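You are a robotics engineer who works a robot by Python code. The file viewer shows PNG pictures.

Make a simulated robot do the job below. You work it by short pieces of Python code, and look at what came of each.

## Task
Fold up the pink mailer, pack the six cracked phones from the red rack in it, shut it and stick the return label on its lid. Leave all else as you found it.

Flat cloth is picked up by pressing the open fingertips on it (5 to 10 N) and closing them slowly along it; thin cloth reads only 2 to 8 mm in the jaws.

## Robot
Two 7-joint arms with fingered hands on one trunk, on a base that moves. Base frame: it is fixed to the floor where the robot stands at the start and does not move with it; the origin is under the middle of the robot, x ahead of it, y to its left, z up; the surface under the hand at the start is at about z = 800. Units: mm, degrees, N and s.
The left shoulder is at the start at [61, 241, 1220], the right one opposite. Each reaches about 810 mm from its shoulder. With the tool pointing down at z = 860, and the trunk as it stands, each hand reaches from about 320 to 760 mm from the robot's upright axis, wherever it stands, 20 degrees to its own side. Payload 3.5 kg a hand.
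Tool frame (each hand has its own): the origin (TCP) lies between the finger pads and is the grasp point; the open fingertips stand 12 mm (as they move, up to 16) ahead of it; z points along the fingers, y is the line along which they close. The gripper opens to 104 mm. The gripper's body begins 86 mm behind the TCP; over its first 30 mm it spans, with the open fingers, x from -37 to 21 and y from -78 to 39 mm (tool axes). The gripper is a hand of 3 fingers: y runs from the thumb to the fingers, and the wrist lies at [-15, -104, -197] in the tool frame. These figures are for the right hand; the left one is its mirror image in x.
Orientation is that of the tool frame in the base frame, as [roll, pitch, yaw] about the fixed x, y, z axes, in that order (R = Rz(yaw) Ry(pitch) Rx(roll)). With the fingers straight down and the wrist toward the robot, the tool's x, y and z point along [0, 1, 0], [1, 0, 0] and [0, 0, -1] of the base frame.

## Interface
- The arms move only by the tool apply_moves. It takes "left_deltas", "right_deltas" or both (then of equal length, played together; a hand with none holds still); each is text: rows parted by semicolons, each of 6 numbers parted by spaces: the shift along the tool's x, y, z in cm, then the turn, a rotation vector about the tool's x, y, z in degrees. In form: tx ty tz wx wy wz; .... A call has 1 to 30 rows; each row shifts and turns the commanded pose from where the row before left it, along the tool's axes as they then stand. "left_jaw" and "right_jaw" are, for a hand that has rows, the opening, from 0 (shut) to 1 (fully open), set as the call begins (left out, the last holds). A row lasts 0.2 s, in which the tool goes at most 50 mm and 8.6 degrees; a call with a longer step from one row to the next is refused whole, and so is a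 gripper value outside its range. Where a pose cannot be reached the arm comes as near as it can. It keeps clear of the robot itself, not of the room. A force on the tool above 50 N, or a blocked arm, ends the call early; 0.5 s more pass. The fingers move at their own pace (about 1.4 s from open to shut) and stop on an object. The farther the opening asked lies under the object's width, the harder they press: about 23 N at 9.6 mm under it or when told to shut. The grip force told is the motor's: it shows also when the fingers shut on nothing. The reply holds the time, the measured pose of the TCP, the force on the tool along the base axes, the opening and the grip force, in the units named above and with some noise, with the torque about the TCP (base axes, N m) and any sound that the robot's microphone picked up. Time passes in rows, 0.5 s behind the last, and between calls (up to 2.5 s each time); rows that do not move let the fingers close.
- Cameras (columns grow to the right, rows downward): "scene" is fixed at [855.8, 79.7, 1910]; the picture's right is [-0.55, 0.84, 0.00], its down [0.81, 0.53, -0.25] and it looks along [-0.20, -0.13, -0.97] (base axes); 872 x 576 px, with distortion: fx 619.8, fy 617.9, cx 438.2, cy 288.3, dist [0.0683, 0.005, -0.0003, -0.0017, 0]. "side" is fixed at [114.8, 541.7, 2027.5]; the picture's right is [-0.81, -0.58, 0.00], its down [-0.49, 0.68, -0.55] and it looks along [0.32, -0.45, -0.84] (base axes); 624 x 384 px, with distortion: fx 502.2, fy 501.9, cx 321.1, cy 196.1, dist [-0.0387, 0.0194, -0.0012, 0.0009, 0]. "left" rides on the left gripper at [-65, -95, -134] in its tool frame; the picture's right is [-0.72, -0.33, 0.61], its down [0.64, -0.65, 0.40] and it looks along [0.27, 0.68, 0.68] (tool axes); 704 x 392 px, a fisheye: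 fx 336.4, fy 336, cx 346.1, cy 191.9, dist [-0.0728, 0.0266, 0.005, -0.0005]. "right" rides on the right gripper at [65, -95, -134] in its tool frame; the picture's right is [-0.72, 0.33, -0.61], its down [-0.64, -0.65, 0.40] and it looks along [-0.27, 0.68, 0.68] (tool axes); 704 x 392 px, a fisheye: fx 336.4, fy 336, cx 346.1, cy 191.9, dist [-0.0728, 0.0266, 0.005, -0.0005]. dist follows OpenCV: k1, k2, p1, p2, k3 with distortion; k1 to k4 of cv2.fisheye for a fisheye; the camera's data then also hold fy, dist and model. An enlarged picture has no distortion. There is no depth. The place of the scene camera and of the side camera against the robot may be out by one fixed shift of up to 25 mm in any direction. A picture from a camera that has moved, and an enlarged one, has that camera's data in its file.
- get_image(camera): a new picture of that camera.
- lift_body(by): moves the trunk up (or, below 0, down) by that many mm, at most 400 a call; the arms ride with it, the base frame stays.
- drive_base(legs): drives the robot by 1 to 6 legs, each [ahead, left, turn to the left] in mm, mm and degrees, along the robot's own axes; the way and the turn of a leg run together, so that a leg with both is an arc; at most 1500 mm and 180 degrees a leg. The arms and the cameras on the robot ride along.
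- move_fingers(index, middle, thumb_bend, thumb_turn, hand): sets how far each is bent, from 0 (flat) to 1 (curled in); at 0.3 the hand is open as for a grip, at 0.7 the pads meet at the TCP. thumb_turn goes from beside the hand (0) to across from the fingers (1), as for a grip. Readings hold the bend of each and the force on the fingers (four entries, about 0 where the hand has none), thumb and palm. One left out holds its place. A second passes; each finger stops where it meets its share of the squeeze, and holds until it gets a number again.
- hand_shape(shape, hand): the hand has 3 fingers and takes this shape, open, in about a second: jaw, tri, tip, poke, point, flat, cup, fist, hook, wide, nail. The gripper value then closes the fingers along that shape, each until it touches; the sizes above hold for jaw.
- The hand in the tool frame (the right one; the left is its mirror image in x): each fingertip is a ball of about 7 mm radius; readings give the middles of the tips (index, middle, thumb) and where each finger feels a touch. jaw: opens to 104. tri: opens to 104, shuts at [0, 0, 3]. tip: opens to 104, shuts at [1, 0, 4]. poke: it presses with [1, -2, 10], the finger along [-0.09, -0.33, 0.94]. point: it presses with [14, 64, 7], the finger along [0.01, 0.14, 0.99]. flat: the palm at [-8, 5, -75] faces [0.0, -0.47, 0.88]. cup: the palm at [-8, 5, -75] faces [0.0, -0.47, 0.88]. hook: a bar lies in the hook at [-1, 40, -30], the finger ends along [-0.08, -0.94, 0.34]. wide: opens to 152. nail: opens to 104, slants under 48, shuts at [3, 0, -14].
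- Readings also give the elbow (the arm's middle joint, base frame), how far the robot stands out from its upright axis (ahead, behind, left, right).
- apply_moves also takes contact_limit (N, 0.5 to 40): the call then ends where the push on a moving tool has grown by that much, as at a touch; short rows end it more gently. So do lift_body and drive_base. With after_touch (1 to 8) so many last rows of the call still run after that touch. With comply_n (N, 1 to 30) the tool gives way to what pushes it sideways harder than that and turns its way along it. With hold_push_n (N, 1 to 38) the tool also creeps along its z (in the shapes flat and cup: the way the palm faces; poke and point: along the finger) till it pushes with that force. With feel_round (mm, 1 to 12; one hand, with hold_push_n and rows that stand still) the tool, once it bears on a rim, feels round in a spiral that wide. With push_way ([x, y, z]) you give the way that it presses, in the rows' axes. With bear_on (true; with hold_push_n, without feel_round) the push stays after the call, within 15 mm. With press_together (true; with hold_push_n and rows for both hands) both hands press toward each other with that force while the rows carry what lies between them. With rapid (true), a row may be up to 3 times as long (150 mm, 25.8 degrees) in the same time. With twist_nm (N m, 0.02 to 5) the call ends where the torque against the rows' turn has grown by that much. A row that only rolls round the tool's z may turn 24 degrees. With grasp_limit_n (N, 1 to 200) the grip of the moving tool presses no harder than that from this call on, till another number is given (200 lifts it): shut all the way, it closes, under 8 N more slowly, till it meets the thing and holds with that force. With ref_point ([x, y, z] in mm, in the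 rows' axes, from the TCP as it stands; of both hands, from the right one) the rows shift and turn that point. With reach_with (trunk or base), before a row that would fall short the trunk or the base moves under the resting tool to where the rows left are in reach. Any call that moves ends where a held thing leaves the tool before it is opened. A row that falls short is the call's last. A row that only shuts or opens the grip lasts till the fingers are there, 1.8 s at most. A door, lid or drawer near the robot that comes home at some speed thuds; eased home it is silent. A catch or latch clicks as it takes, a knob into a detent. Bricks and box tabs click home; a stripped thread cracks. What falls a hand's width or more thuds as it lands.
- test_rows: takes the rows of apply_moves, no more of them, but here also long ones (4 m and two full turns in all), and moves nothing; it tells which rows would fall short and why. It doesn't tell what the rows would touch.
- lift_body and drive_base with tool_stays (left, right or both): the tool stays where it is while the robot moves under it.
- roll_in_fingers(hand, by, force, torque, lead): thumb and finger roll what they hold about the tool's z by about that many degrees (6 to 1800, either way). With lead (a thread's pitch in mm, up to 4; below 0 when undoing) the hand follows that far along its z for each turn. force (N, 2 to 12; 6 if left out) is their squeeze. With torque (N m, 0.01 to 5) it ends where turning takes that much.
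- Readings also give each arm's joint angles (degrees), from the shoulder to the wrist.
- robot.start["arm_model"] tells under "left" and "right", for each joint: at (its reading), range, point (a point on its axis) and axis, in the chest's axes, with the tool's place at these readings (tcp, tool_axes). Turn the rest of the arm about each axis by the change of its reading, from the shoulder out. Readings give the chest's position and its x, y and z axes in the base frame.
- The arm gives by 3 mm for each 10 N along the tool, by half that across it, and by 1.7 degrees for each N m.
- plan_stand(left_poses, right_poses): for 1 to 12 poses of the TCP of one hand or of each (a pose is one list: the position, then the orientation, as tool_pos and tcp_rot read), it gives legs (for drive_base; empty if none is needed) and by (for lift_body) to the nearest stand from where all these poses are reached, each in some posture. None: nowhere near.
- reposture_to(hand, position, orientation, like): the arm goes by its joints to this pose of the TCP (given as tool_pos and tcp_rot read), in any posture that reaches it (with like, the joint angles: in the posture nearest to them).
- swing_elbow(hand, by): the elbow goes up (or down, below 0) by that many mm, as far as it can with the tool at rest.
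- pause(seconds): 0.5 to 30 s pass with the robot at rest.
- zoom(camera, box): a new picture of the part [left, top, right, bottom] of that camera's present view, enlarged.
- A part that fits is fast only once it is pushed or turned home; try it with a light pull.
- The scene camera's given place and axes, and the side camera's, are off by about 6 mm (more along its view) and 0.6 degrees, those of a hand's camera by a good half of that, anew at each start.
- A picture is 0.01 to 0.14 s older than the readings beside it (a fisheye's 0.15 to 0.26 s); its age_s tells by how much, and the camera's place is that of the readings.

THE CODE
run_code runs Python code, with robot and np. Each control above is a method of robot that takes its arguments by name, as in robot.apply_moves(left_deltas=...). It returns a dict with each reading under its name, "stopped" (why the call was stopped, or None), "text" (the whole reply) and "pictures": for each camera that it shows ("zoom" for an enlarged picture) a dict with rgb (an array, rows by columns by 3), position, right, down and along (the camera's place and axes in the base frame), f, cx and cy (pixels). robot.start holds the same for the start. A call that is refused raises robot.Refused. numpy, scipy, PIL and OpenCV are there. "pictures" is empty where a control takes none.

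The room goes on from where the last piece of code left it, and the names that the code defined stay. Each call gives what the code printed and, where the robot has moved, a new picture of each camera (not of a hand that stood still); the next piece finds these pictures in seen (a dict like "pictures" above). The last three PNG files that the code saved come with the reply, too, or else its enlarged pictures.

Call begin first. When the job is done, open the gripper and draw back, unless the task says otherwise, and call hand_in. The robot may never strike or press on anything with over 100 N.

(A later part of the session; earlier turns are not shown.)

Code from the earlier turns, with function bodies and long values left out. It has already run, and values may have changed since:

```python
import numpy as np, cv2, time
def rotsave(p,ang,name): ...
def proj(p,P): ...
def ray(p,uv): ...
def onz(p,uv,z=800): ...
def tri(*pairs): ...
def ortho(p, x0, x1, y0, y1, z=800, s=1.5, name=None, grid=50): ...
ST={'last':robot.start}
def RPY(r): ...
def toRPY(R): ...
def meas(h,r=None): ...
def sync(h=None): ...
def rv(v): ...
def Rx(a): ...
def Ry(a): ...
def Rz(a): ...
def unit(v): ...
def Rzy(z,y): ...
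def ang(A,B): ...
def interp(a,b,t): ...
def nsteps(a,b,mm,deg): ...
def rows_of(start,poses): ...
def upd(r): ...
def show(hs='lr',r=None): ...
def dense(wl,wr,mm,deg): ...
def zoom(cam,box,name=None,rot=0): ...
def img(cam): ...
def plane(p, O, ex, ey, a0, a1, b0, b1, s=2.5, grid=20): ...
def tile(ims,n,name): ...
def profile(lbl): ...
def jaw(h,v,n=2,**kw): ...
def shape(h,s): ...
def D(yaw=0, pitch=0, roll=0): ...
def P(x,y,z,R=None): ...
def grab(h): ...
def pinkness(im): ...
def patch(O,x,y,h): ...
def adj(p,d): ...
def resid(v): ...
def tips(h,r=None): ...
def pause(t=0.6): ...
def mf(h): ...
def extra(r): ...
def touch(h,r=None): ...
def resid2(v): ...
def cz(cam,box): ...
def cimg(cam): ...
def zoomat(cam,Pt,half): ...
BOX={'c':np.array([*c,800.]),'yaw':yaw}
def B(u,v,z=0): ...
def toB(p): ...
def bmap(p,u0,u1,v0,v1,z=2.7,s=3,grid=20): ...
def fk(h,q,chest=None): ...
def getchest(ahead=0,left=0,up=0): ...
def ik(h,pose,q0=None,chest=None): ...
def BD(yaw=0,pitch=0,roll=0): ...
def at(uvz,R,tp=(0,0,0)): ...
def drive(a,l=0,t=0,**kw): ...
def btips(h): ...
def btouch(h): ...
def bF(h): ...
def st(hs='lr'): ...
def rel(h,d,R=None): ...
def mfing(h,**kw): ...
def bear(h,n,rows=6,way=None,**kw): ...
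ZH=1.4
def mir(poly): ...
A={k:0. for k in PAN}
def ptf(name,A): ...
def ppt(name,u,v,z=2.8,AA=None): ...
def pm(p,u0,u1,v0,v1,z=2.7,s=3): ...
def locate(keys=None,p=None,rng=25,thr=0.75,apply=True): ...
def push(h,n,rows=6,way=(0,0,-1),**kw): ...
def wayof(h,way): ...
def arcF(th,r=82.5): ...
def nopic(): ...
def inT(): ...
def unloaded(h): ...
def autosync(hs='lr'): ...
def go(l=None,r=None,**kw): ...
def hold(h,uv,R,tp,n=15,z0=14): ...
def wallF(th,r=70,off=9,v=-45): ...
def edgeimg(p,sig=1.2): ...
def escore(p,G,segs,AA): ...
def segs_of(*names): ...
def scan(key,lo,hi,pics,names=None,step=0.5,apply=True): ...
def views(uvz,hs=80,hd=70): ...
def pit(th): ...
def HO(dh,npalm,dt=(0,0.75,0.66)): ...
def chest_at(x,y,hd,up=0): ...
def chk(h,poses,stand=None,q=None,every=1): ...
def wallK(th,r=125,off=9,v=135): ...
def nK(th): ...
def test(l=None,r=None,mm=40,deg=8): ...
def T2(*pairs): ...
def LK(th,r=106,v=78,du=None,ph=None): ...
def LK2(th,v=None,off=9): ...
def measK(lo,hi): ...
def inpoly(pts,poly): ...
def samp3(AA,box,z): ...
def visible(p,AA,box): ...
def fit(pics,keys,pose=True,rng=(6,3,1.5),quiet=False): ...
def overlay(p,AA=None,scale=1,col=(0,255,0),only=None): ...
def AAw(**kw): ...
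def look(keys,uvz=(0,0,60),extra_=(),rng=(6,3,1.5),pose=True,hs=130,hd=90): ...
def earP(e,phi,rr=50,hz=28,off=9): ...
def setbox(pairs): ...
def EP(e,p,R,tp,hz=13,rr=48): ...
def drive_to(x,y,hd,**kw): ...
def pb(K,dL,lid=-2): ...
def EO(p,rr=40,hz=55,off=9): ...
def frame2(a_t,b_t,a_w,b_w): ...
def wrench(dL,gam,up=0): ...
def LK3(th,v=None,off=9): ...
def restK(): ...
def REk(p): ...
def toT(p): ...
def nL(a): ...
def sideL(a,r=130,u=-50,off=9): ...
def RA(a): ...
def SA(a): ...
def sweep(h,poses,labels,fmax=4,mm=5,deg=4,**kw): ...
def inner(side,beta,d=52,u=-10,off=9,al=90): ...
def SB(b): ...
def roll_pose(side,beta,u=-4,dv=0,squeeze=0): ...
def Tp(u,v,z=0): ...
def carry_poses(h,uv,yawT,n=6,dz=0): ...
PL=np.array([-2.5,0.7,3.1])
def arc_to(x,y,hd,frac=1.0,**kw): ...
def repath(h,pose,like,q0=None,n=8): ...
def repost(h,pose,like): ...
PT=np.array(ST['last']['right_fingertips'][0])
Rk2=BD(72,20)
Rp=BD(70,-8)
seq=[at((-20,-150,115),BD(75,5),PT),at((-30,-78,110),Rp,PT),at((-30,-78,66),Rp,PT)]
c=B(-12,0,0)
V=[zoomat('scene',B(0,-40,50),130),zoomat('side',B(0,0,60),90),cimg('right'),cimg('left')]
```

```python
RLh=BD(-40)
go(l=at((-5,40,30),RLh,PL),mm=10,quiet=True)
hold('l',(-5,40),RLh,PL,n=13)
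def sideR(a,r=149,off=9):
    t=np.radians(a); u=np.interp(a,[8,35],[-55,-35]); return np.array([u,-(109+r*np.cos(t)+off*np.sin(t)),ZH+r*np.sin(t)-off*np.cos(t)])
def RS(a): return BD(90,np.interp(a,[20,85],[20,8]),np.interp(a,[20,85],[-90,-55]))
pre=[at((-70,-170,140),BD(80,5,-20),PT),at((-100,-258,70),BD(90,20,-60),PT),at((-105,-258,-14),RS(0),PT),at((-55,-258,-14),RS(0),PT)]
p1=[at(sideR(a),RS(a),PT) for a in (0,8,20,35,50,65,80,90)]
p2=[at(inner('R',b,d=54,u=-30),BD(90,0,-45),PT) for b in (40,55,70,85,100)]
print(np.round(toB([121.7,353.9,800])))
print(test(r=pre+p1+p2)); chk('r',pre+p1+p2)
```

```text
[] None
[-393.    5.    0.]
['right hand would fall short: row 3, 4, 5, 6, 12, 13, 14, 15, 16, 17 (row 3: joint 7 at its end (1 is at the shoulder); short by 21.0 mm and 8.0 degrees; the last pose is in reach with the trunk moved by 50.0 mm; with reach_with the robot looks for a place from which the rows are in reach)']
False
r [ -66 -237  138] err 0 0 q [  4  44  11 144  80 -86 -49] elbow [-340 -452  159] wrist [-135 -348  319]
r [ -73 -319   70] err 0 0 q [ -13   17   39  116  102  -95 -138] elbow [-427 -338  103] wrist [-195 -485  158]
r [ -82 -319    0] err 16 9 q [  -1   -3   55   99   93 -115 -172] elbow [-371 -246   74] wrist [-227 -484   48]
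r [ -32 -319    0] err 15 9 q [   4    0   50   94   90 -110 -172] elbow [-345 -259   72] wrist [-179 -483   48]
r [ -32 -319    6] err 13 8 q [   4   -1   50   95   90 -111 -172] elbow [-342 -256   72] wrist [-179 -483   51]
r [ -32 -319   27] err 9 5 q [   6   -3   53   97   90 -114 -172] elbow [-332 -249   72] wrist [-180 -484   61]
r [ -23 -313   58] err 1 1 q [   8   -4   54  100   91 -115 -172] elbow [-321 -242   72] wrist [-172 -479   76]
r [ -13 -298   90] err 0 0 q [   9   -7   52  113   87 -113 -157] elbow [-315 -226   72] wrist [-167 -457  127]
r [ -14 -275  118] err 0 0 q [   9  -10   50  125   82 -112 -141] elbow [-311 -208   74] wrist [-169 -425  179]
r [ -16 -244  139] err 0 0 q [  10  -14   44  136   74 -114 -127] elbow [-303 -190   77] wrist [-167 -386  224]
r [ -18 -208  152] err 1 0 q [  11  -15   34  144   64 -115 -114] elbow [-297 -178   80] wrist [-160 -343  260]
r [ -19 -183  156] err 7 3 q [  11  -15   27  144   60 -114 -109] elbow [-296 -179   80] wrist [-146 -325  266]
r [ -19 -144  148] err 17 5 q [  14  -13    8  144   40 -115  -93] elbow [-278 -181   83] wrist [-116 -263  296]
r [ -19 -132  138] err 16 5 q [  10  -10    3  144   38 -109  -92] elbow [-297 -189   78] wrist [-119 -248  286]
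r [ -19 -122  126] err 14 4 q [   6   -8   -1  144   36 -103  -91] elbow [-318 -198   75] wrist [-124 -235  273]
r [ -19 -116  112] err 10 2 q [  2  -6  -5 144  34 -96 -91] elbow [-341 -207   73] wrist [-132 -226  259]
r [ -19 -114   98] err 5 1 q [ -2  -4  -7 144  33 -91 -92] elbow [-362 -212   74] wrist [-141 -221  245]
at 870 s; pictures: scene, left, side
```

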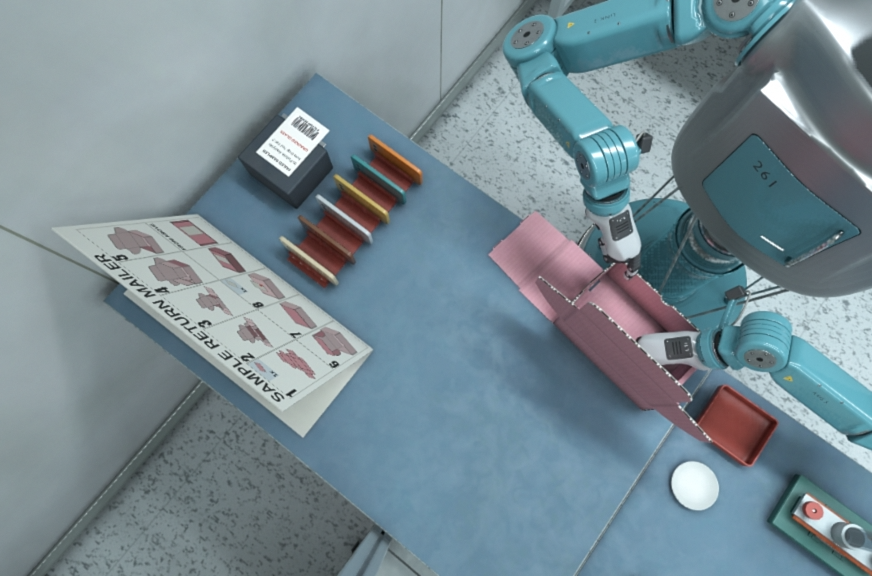

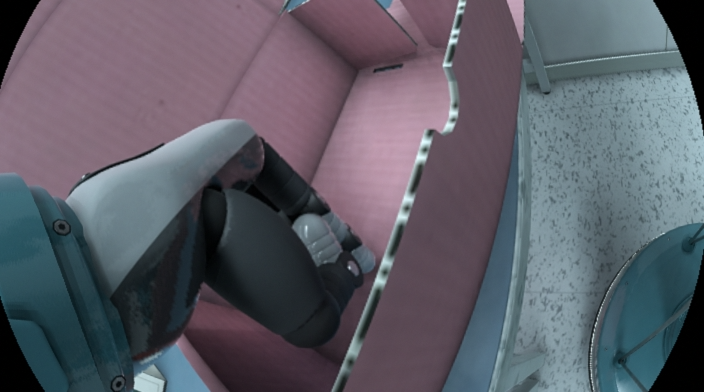

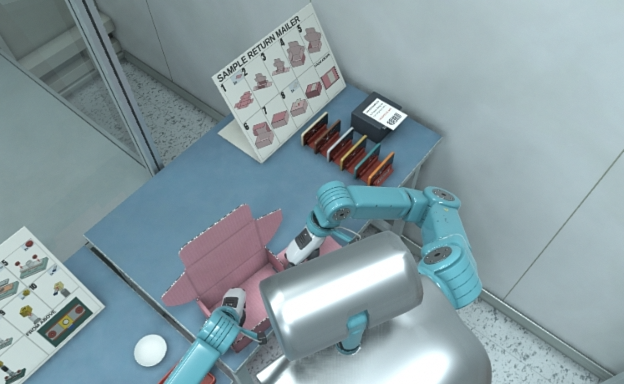

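```python
def FO(az,el,tw):
    # finger (tool z) azimuth/elevation in the box frame; tw=0: tool y up, tw=90: tool y to the left
    z=np.array([np.cos(np.radians(el))*np.cos(np.radians(az)),np.cos(np.radians(el))*np.sin(np.radians(az)),np.sin(np.radians(el))])
    lf=np.array([-np.sin(np.radians(az)),np.cos(np.radians(az)),0]); up=np.cross(z,lf)
    y=np.cos(np.radians(tw))*up+np.sin(np.radians(tw))*lf
    return Rz(BOX['yaw'])@np.stack([np.cross(y,z),y,z],1)
s=B(-440,0,0); stand=(s[0],s[1],-14)
def RS(a): return FO(np.interp(a,[20,85],[25,35]),np.interp(a,[15,85],[-5,-35]),np.interp(a,[20,85],[55,55]))
pre=[at((-70,-170,140),BD(80,5,-20),PT),at((-100,-258,70),FO(30,-35,55),PT),at((-105,-258,-14),RS(0),PT),at((-55,-258,-14),RS(0),PT)]
p1=[at(sideR(a),RS(a),PT) for a in (0,8,20,35,50,65,80,90)]
p2=[at(inner('R',b,d=54,u=-30),FO(40,-55,50),PT) for b in (40,55,70,85,100)]
chk('r',pre+p1+p2,stand=stand)
pts={'thumb':(19,33,-27.5),'mid':(-10,-9,-53),'tb':(5,-52,-70),'cam':(65,-95,-134),'wr':(-15,-104,-197),'kn':(-10,35,-45)}
for R in (RS(0),RS(85),FO(40,-55,50)):
    print({k:np.round(Rz(-BOX['yaw'])@R@(np.array(v)-PT)).astype(int).tolist() for k,v in pts.items()})
```

```text
r [ -66 -237  138] err 0 0 q [ 37  83 -39 137  89 -43 -43] elbow [-338 -541  338] wrist [-136 -347  320]
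r [ -81 -318   48] err 0 0 q [ 17  88 -62 105  20  49 -14] elbow [-364 -543  342] wrist [-198 -494  122]
r [ -80 -314  -40] err 0 0 q [ 12  53 -59  61  18  86 -35] elbow [-354 -470  176] wrist [-222 -484  -70]
r [ -30 -314  -40] err 0 0 q [ 20  49 -60  53  16  86 -29] elbow [-323 -453  164] wrist [-172 -484  -70]
r [ -30 -314  -34] err 0 0 q [ 20  50 -60  55  17  85 -29] elbow [-326 -459  169] wrist [-172 -484  -64]
r [ -30 -314  -13] err 0 0 q [ 18  55 -59  64  18  81 -30] elbow [-334 -475  185] wrist [-172 -484  -43]
r [ -22 -309   18] err 0 0 q [ 18  61 -58  76  21  73 -29] elbow [-340 -496  213] wrist [-165 -479   -5]
r [ -11 -293   54] err 0 0 q [ 20  69 -58  89  21  61 -24] elbow [-341 -517  251] wrist [-148 -470   54]
r [ -12 -269   85] err 0 0 q [ 24  76 -58 102  20  49 -17] elbow [-343 -529  284] wrist [-140 -451  108]
r [ -12 -238  109] err 0 0 q [ 30  79 -59 111  15  37  -6] elbow [-339 -534  302] wrist [-130 -423  154]
r [ -11 -202  124] err 0 0 q [ 41  78 -65 118   3  26  12] elbow [-326 -533  307] wrist [-117 -388  191]
r [ -11 -176  128] err 0 0 q [ 48  76 -70 121  -4  21  20] elbow [-312 -530  303] wrist [-112 -362  202]
r [ -11 -140  120] err 0 0 q [ 106   64 -126  122  -13   11   55] elbow [-227 -507  378] wrist [ -75 -311  249]
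r [ -11 -128  110] err 0 0 q [ 103   62 -124  122  -13    8   54] elbow [-217 -501  370] wrist [ -75 -298  240]
r [ -11 -118   98] err 0 0 q [  99   60 -121  121  -13    7   53] elbow [-210 -496  359] wrist [ -75 -289  228]
r [ -11 -112   85] err 0 0 q [  94   59 -119  120  -13    6   51] elbow [-205 -492  347] wrist [ -75 -283  214]
r [ -11 -109   70] err 0 0 q [  90   58 -116  118  -13    6   50] elbow [-204 -489  333] wrist [ -75 -280  199]
{'thumb': [-16, -33, -20], 'mid': [-17, -90, -19], 'tb': [-24, -123, -54], 'cam': [-87, -153, -122], 'wr': [-117, -226, -56], 'kn': [-23, -53, 6]}
{'thumb': [-15, -39, -4], 'mid': [-3, -93, 11], 'tb': [-16, -135, -10], 'cam': [-94, -190, -33], 'wr': [-77, -243, 52], 'kn': [-6, -52, 27]}
{'thumb': [-13, -39, 7], 'mid': [5, -90, 26], 'tb': [-12, -135, 17], 'cam': [-90, -193, 27], 'wr': [-45, -232, 111], 'kn': [5, -46, 35]}
at 870 s; pictures: none, as the robot has not moved
```

```python
sync('l'); go(l=rel('l',(0,0,25)),mm=8,quiet=True); sync('l')
drive_to(stand[0],stand[1],-14,tool_stays='both')
V=[zoomat('scene',B(0,-40,50),130),zoomat('side',B(0,0,60),90),cimg('right'),cimg('left')]
fit(V,[],rng=(4,2)); print(inT())
go(l=at((-5,40,30),RLh,PL),mm=10,quiet=True)
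hold('l',(-5,40),RLh,PL,n=13)
pre=[at((-70,-170,140),BD(80,5,-20),PT),at((-100,-258,70),FO(30,-35,55),PT),at((-105,-258,-16),RS(0),PT),at((-72,-258,-16),RS(0),PT)]
p1=[at(sideR(a),RS(a),PT) for a in (0,8,20,35,50,65,80,90)]
p2=[at(inner('R',b,d=54,u=-30),FO(40,-60,50),PT) for b in (40,55,70,85,95)]
if test(r=pre+p1+p2):
    r=go(r=pre,mm=20,deg=6,quiet=True); print(r['stopped'],btips('r').tolist(),bF('r'),r['right_joint angles'],r['right_elbow'])
    V=[zoomat('scene',B(-60,-240,0),70),cimg('right')]
    tile([overlay(V[0]).resize((872,576)),overlay(V[1],scale=1.2)],2,'a.png')
```

```text
[74.4, 366.1, -13.9] None []
fit {} moved [0. 0.] -0.2
(array([-122.,  126.,    0.]), np.float64(-8.9))
[] None
['every row is in reach']
None [[-69.7, -257.7, -16.6], [-93.0, -346.6, -31.5], [-84.6, -291.9, -34.2]] [-0.7 -0.6  0.3] [8.0, 11.1, 36.6, 55.9, 111.0, -105.4, -172.8] [86.0, 29.4, 883.3]
at 883 s; pictures: scene, right, side, a.png
```

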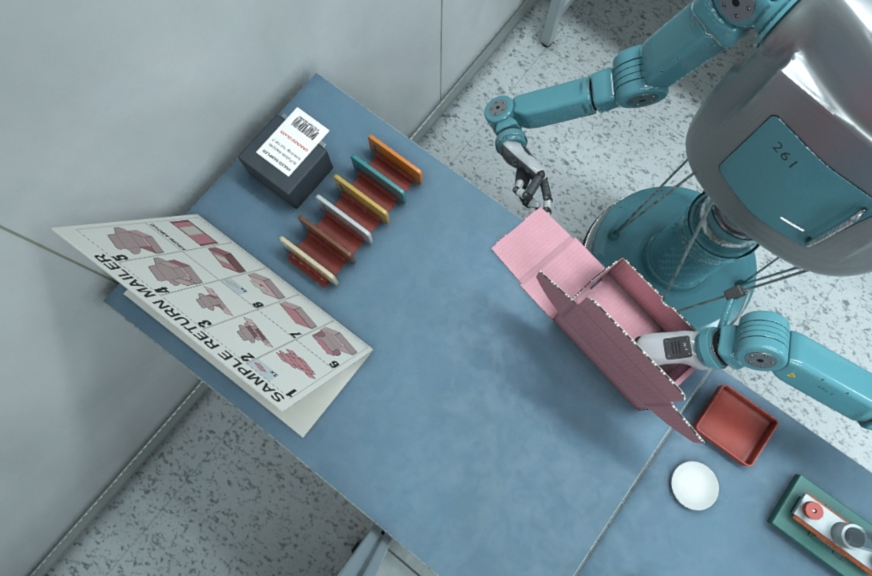

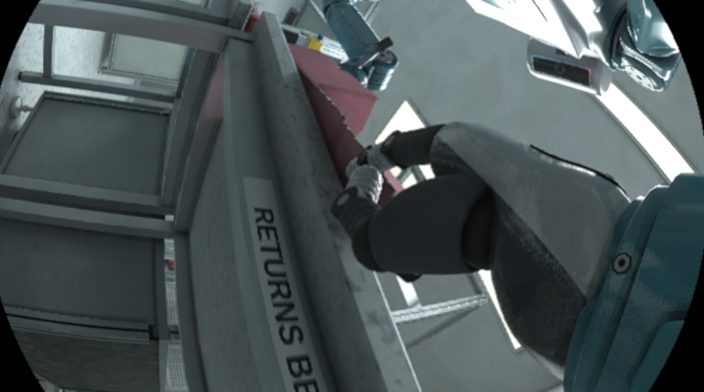

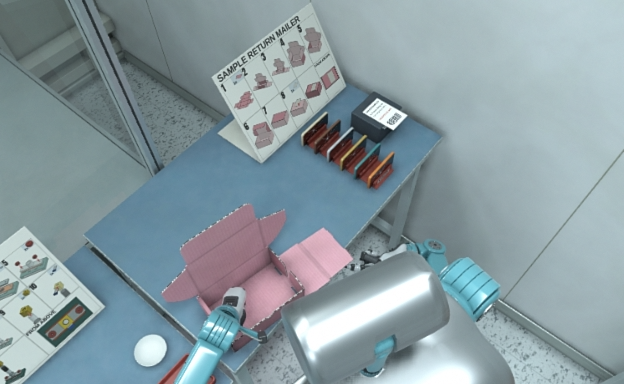

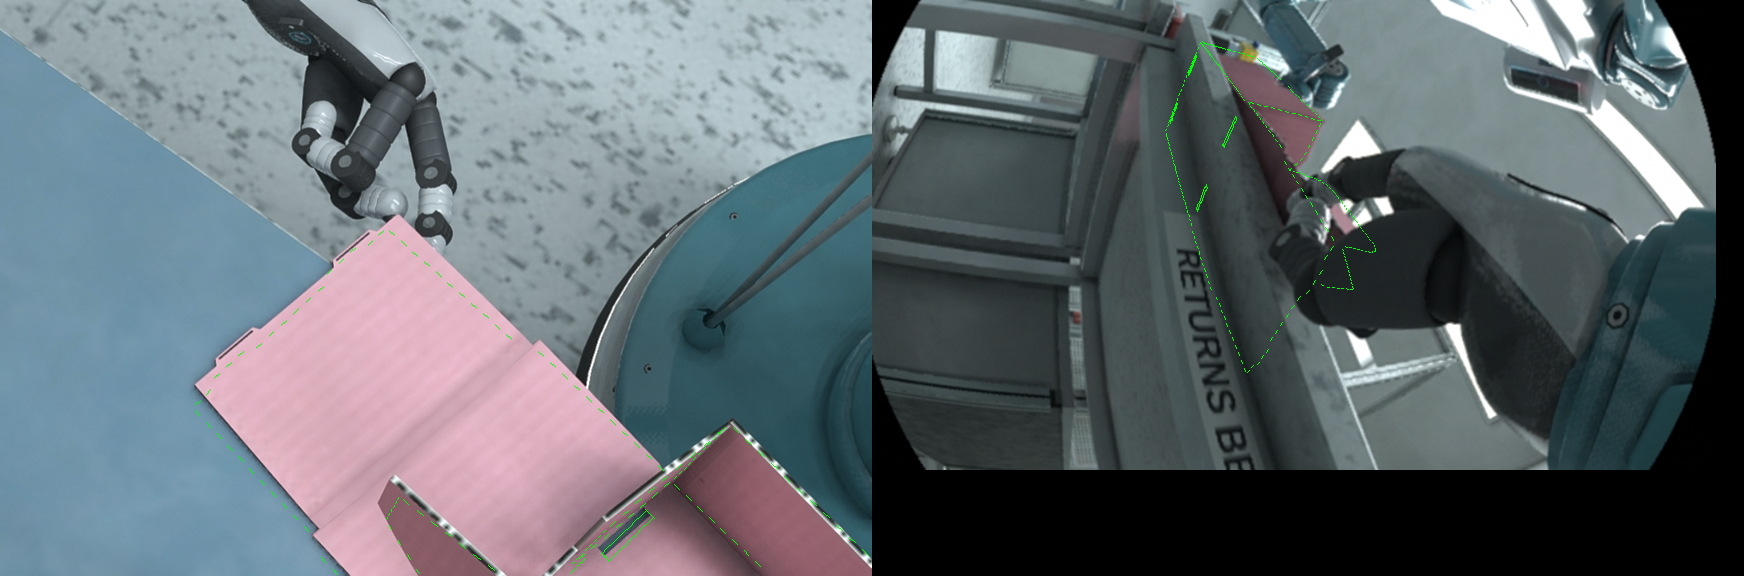

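```python
V=[zoomat('scene',B(0,-40,50),130),zoomat('side',B(0,0,60),90),cimg('left')]
fit(V,[],rng=(6,3,1.5)); print(inT()); st()
print('tip T',np.round(toT(B(-54,-258,-14)),1))
p1=[at(sideR(a),RS(a),PT) for a in (0,8,20,35,50,65,80,90)]
p2=[at(inner('R',b,d=54,u=-30),FO(40,-60,50),PT) for b in (40,55,70,85,95)]
p0=at((-55,-258,-16),RS(0),PT)
if test(r=[p0]+p1+p2):
    ok=sweep('r',[p0]+p1[:5],['in',0,8,20,35,50],fmax=4,mm=7)
    print(btips('r').tolist(),ST['last']['right_joint angles'],np.round(toB(ST['last']['right_elbow'])))
    A.update(oR=42,sR=8,iR=8)
    V=[zoomat('scene',B(0,-80,50),110),zoomat('side',B(0,-60,60),80),cimg('left'),cimg('right')]
    fit(V,['oR','sR','iR'],rng=(10,5,2)); print(inT())
    tile([overlay(V[0]).resize((872,576)),overlay(V[1]).resize((872,576)),overlay(V[2],scale=1.2),overlay(V[3],scale=1.2)],2,'a.png')
```

```text
fit {} moved [ 0.9 -2.1] -2.55
(array([-121.4,  123.8,    0. ]), np.float64(-11.45))
l tcp [-4.1 41.1 15.1] tips [[-1.6, 36.8, 11.9], [-2.1, 51.4, 62.2], [-11.1, 39.0, 56.3]] F [ 3.  -2.   9.3] ff [9.4, 0.1, 0.1, 0.0, 0.0, 0.0] touch [array([-1.2, 33.9,  3.4]), None, None]
r tcp [ -33.3 -312.3  -40.7] tips [[-59.1, -258.4, -16.6], [-78.5, -348.3, -31.5], [-72.5, -293.3, -34.2]] F [-0.7 -0.6  0.3] ff [0.1, 0.0, 0.1, 0.1, 0.1, 0.0] touch None
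tip T [-225.6 -118.3  -14. ]
['every row is in reach']
in [0.6 0.3 0.4] [0.0, 0.0, 0.0, 0.0, 0.0, 0.0] None
0 [-0.3 -0.4 -0.4] [0.0, 0.1, 0.1, 0.1, 0.1, 0.0] None
8 [ 0.2  0.5 -0.1] [0.3, 0.0, 0.0, 0.0, 0.0, 0.0] None
20 [-0.4 -0.2 -0.2] [0.7, 0.1, 0.1, 0.1, 0.0, 0.0] [[-41.9, -250.4, 48.0], None, None]
35 [ 0.3 -0.6 -0.8] [1.0, 0.1, 0.0, 0.1, 0.0, 0.0] [[-28.4, -233.0, 83.0], None, None]
50 [-0.1 -0.4 -0.8] [0.8, 0.0, 0.1, 0.0, 0.0, 0.1] [[-29.4, -207.6, 113.9], None, None]
[[-33.3, -213.7, 108.6], [-51.2, -305.4, 108.6], [-48.8, -251.1, 98.1]] [-4.1, 15.7, 25.9, 104.7, 111.1, -77.8, -132.1] [-396. -354.   90.]
fit {'oR': 42.0, 'sR': 8.0, 'iR': 7.2} moved [-4.6  2.6] 0.3
(array([-125.4,  127.3,    0. ]), np.float64(-11.15))
at 892 s; pictures: scene, right, left, side, a.png
```

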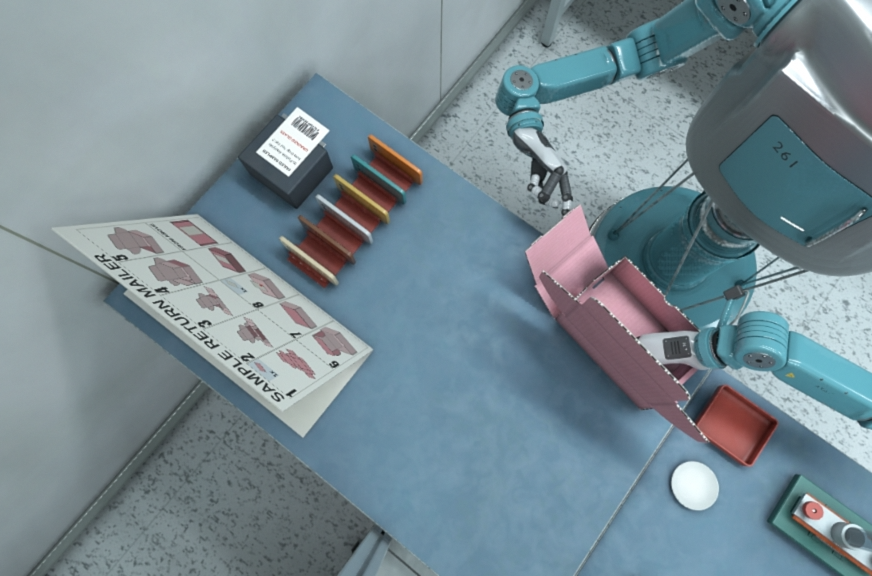

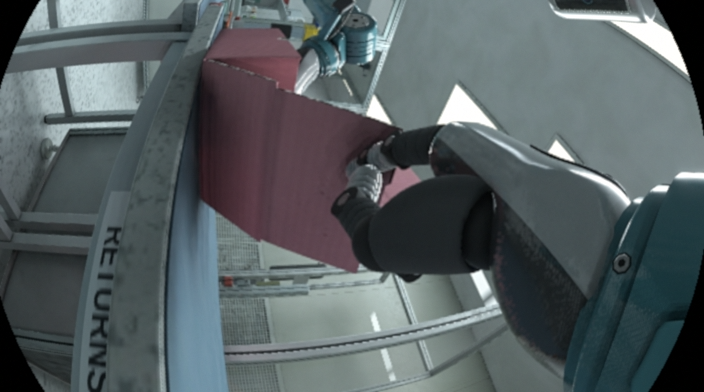

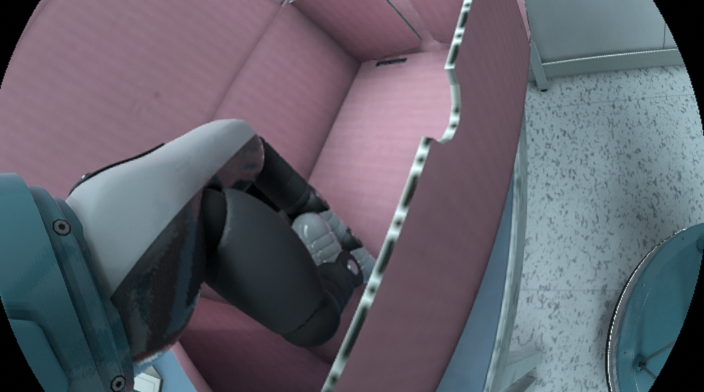

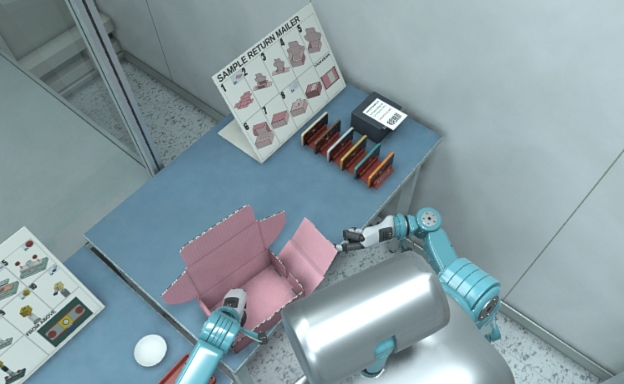

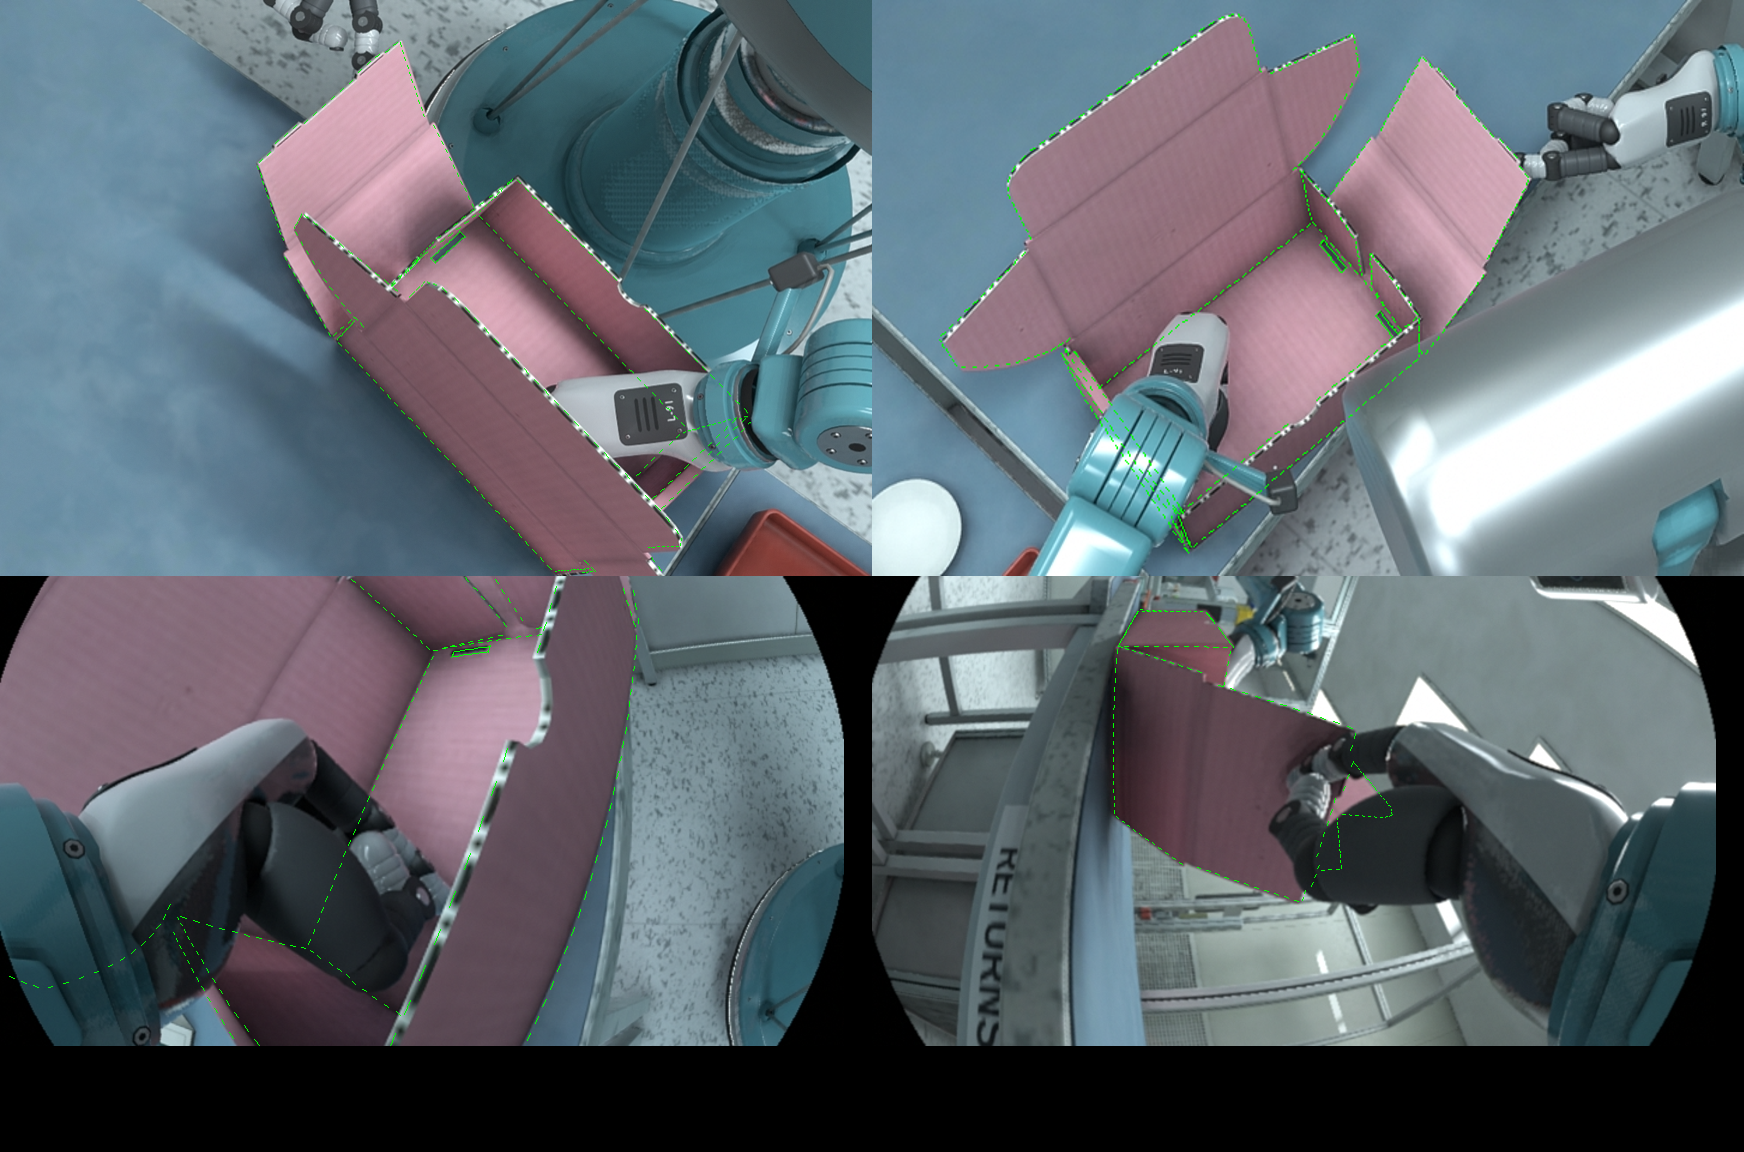

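```python
p1=[at(sideR(a),RS(a),PT) for a in (65,80,90)]
p2=[at(inner('R',b,d=54,u=-25),FO(40,-60,50),PT) for b in (40,55,70,85,95)]
if test(r=p1+p2):
    ok=sweep('r',p1+p2,[65,80,90,'b40',55,70,85,95],fmax=4,mm=7)
    print(btips('r').tolist(),ST['last']['right_joint angles'],np.round(toB(ST['last']['right_elbow'])))
    A.update(oR=90,sR=45,iR=45,eFR=90,eKR=90)
    V=[zoomat('scene',B(0,-80,50),110),zoomat('side',B(0,-60,60),80),cimg('left'),cimg('right')]
    fit(V,['oR','sR','iR'],rng=(10,5,2)); print(inT())
    tile([overlay(V[0]).resize((872,576)),overlay(V[1]).resize((872,576)),overlay(V[2],scale=1.2),overlay(V[3],scale=1.2)],2,'a.png')
```

```text
['every row is in reach']
65 [-0.5 -1.2 -0.4] [0.8, 0.1, 0.0, 0.0, 0.0, 0.0] [[-27.4, -176.4, 135.5], None, None]
80 [-0.9 -0.8 -1.3] [0.7, 0.0, 0.1, 0.1, 0.0, 0.0] [[-32.3, -138.2, 141.4], None, None]
90 [ 1.1 -0.1  1.8] [0.9, 0.0, 0.0, 0.0, 0.0, 0.1] [[-34.9, -113.7, 144.6], None, None]
b40 [-0.3 -0.6  0.5] [1.8, 0.1, 0.0, 0.1, 0.1, 0.0] [[-25.3, -74.9, 130.7], None, None]
55 [-0.1 -1.6  0.6] [1.8, 0.0, 0.1, 0.0, 0.0, 0.0] [[-26.0, -60.5, 123.0], None, None]
70 [-0.2 -0.1  2. ] [1.6, 0.0, 0.0, 0.0, 0.1, 0.0] [[-27.9, -52.1, 111.6], None, None]
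85 [-0.8 -0.1  1.5] [1.4, 0.0, 0.1, 0.0, 0.0, 0.0] [[-23.7, -53.4, 94.4], None, None]
95 [ 1.  -1.5  1.9] [1.4, 0.0, 0.0, 0.1, 0.0, 0.0] [[-22.1, -52.2, 85.8], None, None]
[[-22.6, -51.8, 90.8], [-17.2, -136.8, 128.1], [-32.4, -89.7, 103.2]] [16.5, 23.8, -12.2, 120.5, 69.5, -74.5, -66.6] [-293. -373.  103.]
fit {'oR': 91.5, 'sR': 48.0, 'iR': 45.5} moved [-0.7  0.6] -0.1
(array([-126.,  128.,    0.]), np.float64(-11.25))
at 903 s; pictures: scene, right, side, a.png
```

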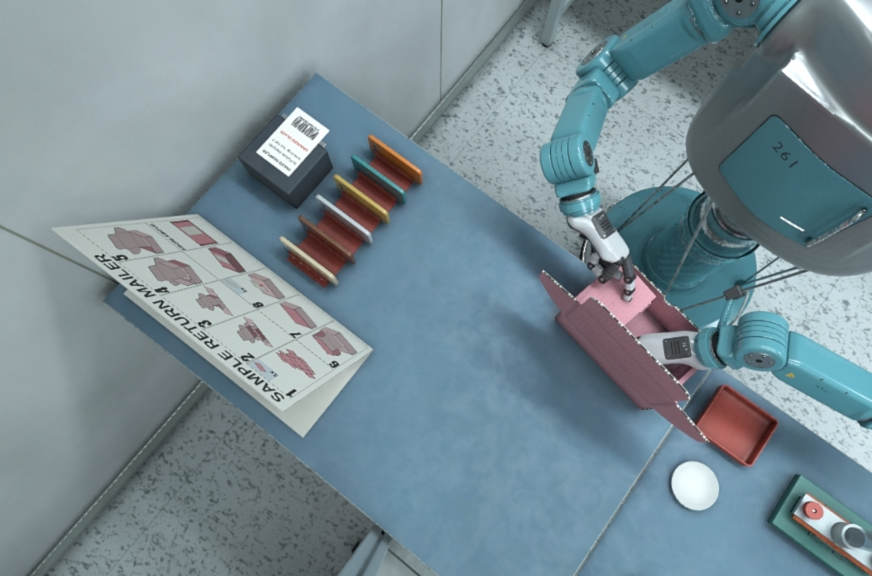

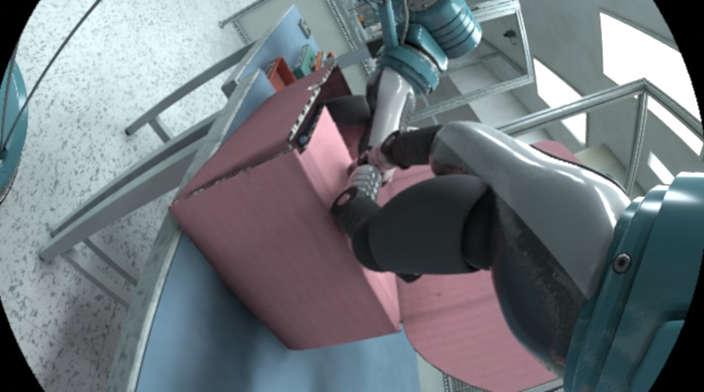

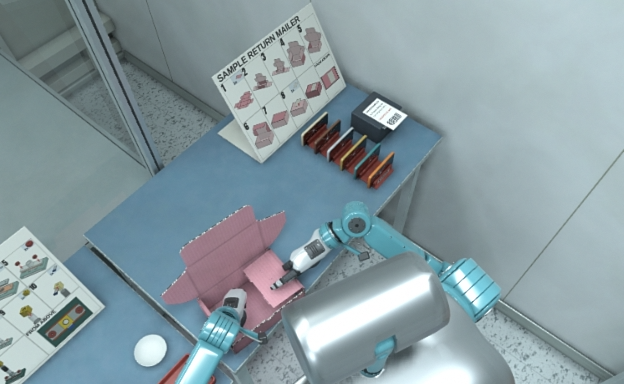

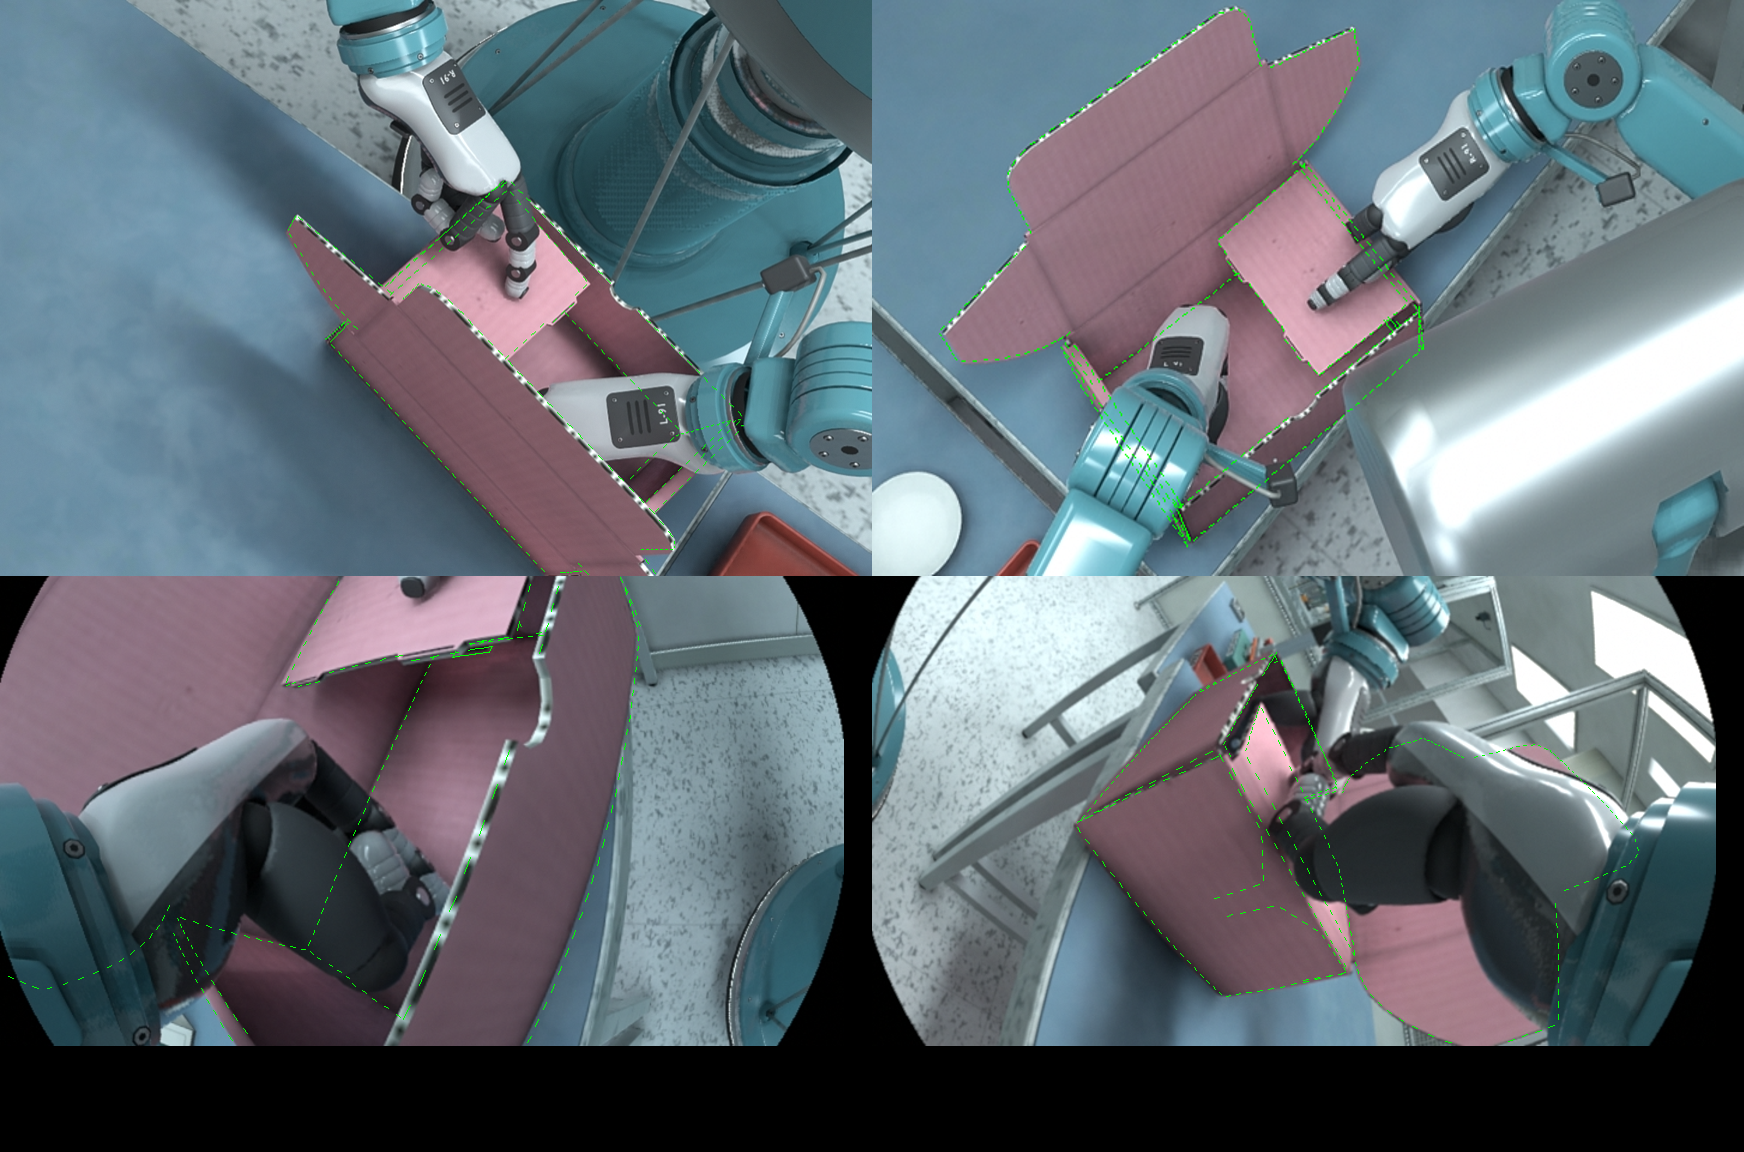

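```python
back=[at(inner('R',b,d=54,u=-25),FO(40,-60,50),PT) for b in (80,60,40)]+[at((-30,-125,145),FO(45,-55,55),PT),at((-30,-200,150),BD(85,25,-15),PT)]
r=go(r=back,mm=12,quiet=True); print(r['stopped'],bF('r'))
sync('l'); go(l=rel('l',(0,0,22)),mm=8,quiet=True); sync('l')
A.update(oR=68,sR=25,iR=27)
V=[zoomat('scene',B(0,-60,50),120),zoomat('side',B(0,-40,60),85),cimg('left'),cimg('right')]
fit(V,['oR','sR','iR'],rng=(10,5,2)); print(inT())
RLh=BD(-27)
go(l=at((3,50,30),RLh,PL),mm=10,quiet=True); print(bF('l'),ST['last']['left_finger forces'])
ps,o,pt=roll_pose('R',50,dv=90); print(np.round(toB(ps[0])),o,pt)
allp=[ps]+[roll_pose('R',b)[0] for b in (50,70,90,120,150,180)]
print(test(r=allp)); chk('r',allp)
tile([overlay(V[0]).resize((872,576)),overlay(V[1]).resize((872,576)),overlay(V[2],scale=1.2),overlay(V[3],scale=1.2)],2,'a.png')
```

```text
None [ 0.1 -0.5 -0.3]
fit {'oR': 68.0, 'sR': 25.0, 'iR': 24.0} moved [ 1.5 -0.9] -0.3
(array([-124.6,  126.9,    0. ]), np.float64(-11.55))
[ 0.4  0.  -0.2] [0.0, 0.1, 0.1, 0.0, 0.0, 0.1]
[  -4. -188.  103.] 0.6115260076806531 52.20193181335881
['every row is in reach']
True
r [  -4 -188  103] err 0 0 q [ 22  23   4  86 112 -94 -79] elbow [-266 -378  112] wrist [  11 -408  141]
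r [ -4 -98 103] err 0 0 q [ 22  15  -3  93 104 -85 -75] elbow [-265 -335   97] wrist [  11 -318  141]
r [ -4 -91  94] err 0 0 q [ 24  17  -8  99  94 -84 -67] elbow [-254 -345  104] wrist [  11 -298  178]
r [ -4 -87  83] err 0 0 q [ 27  19 -13 103  84 -84 -59] elbow [-240 -350  111] wrist [  11 -272  208]
r [ -4 -87  66] err 0 0 q [ 33  19 -22 106  71 -89 -49] elbow [-216 -348  123] wrist [  11 -231  236]
r [ -4 -93  46] err 0 0 q [ 37  19 -29 105  61 -94 -44] elbow [-199 -342  131] wrist [  11 -196  244]
r [  -4 -105   31] err 0 0 q [ 37  20 -31 104  59 -94 -44] elbow [-200 -346  132] wrist [  11 -194  235]
at 909 s; pictures: scene, right, left, side, a.png
```

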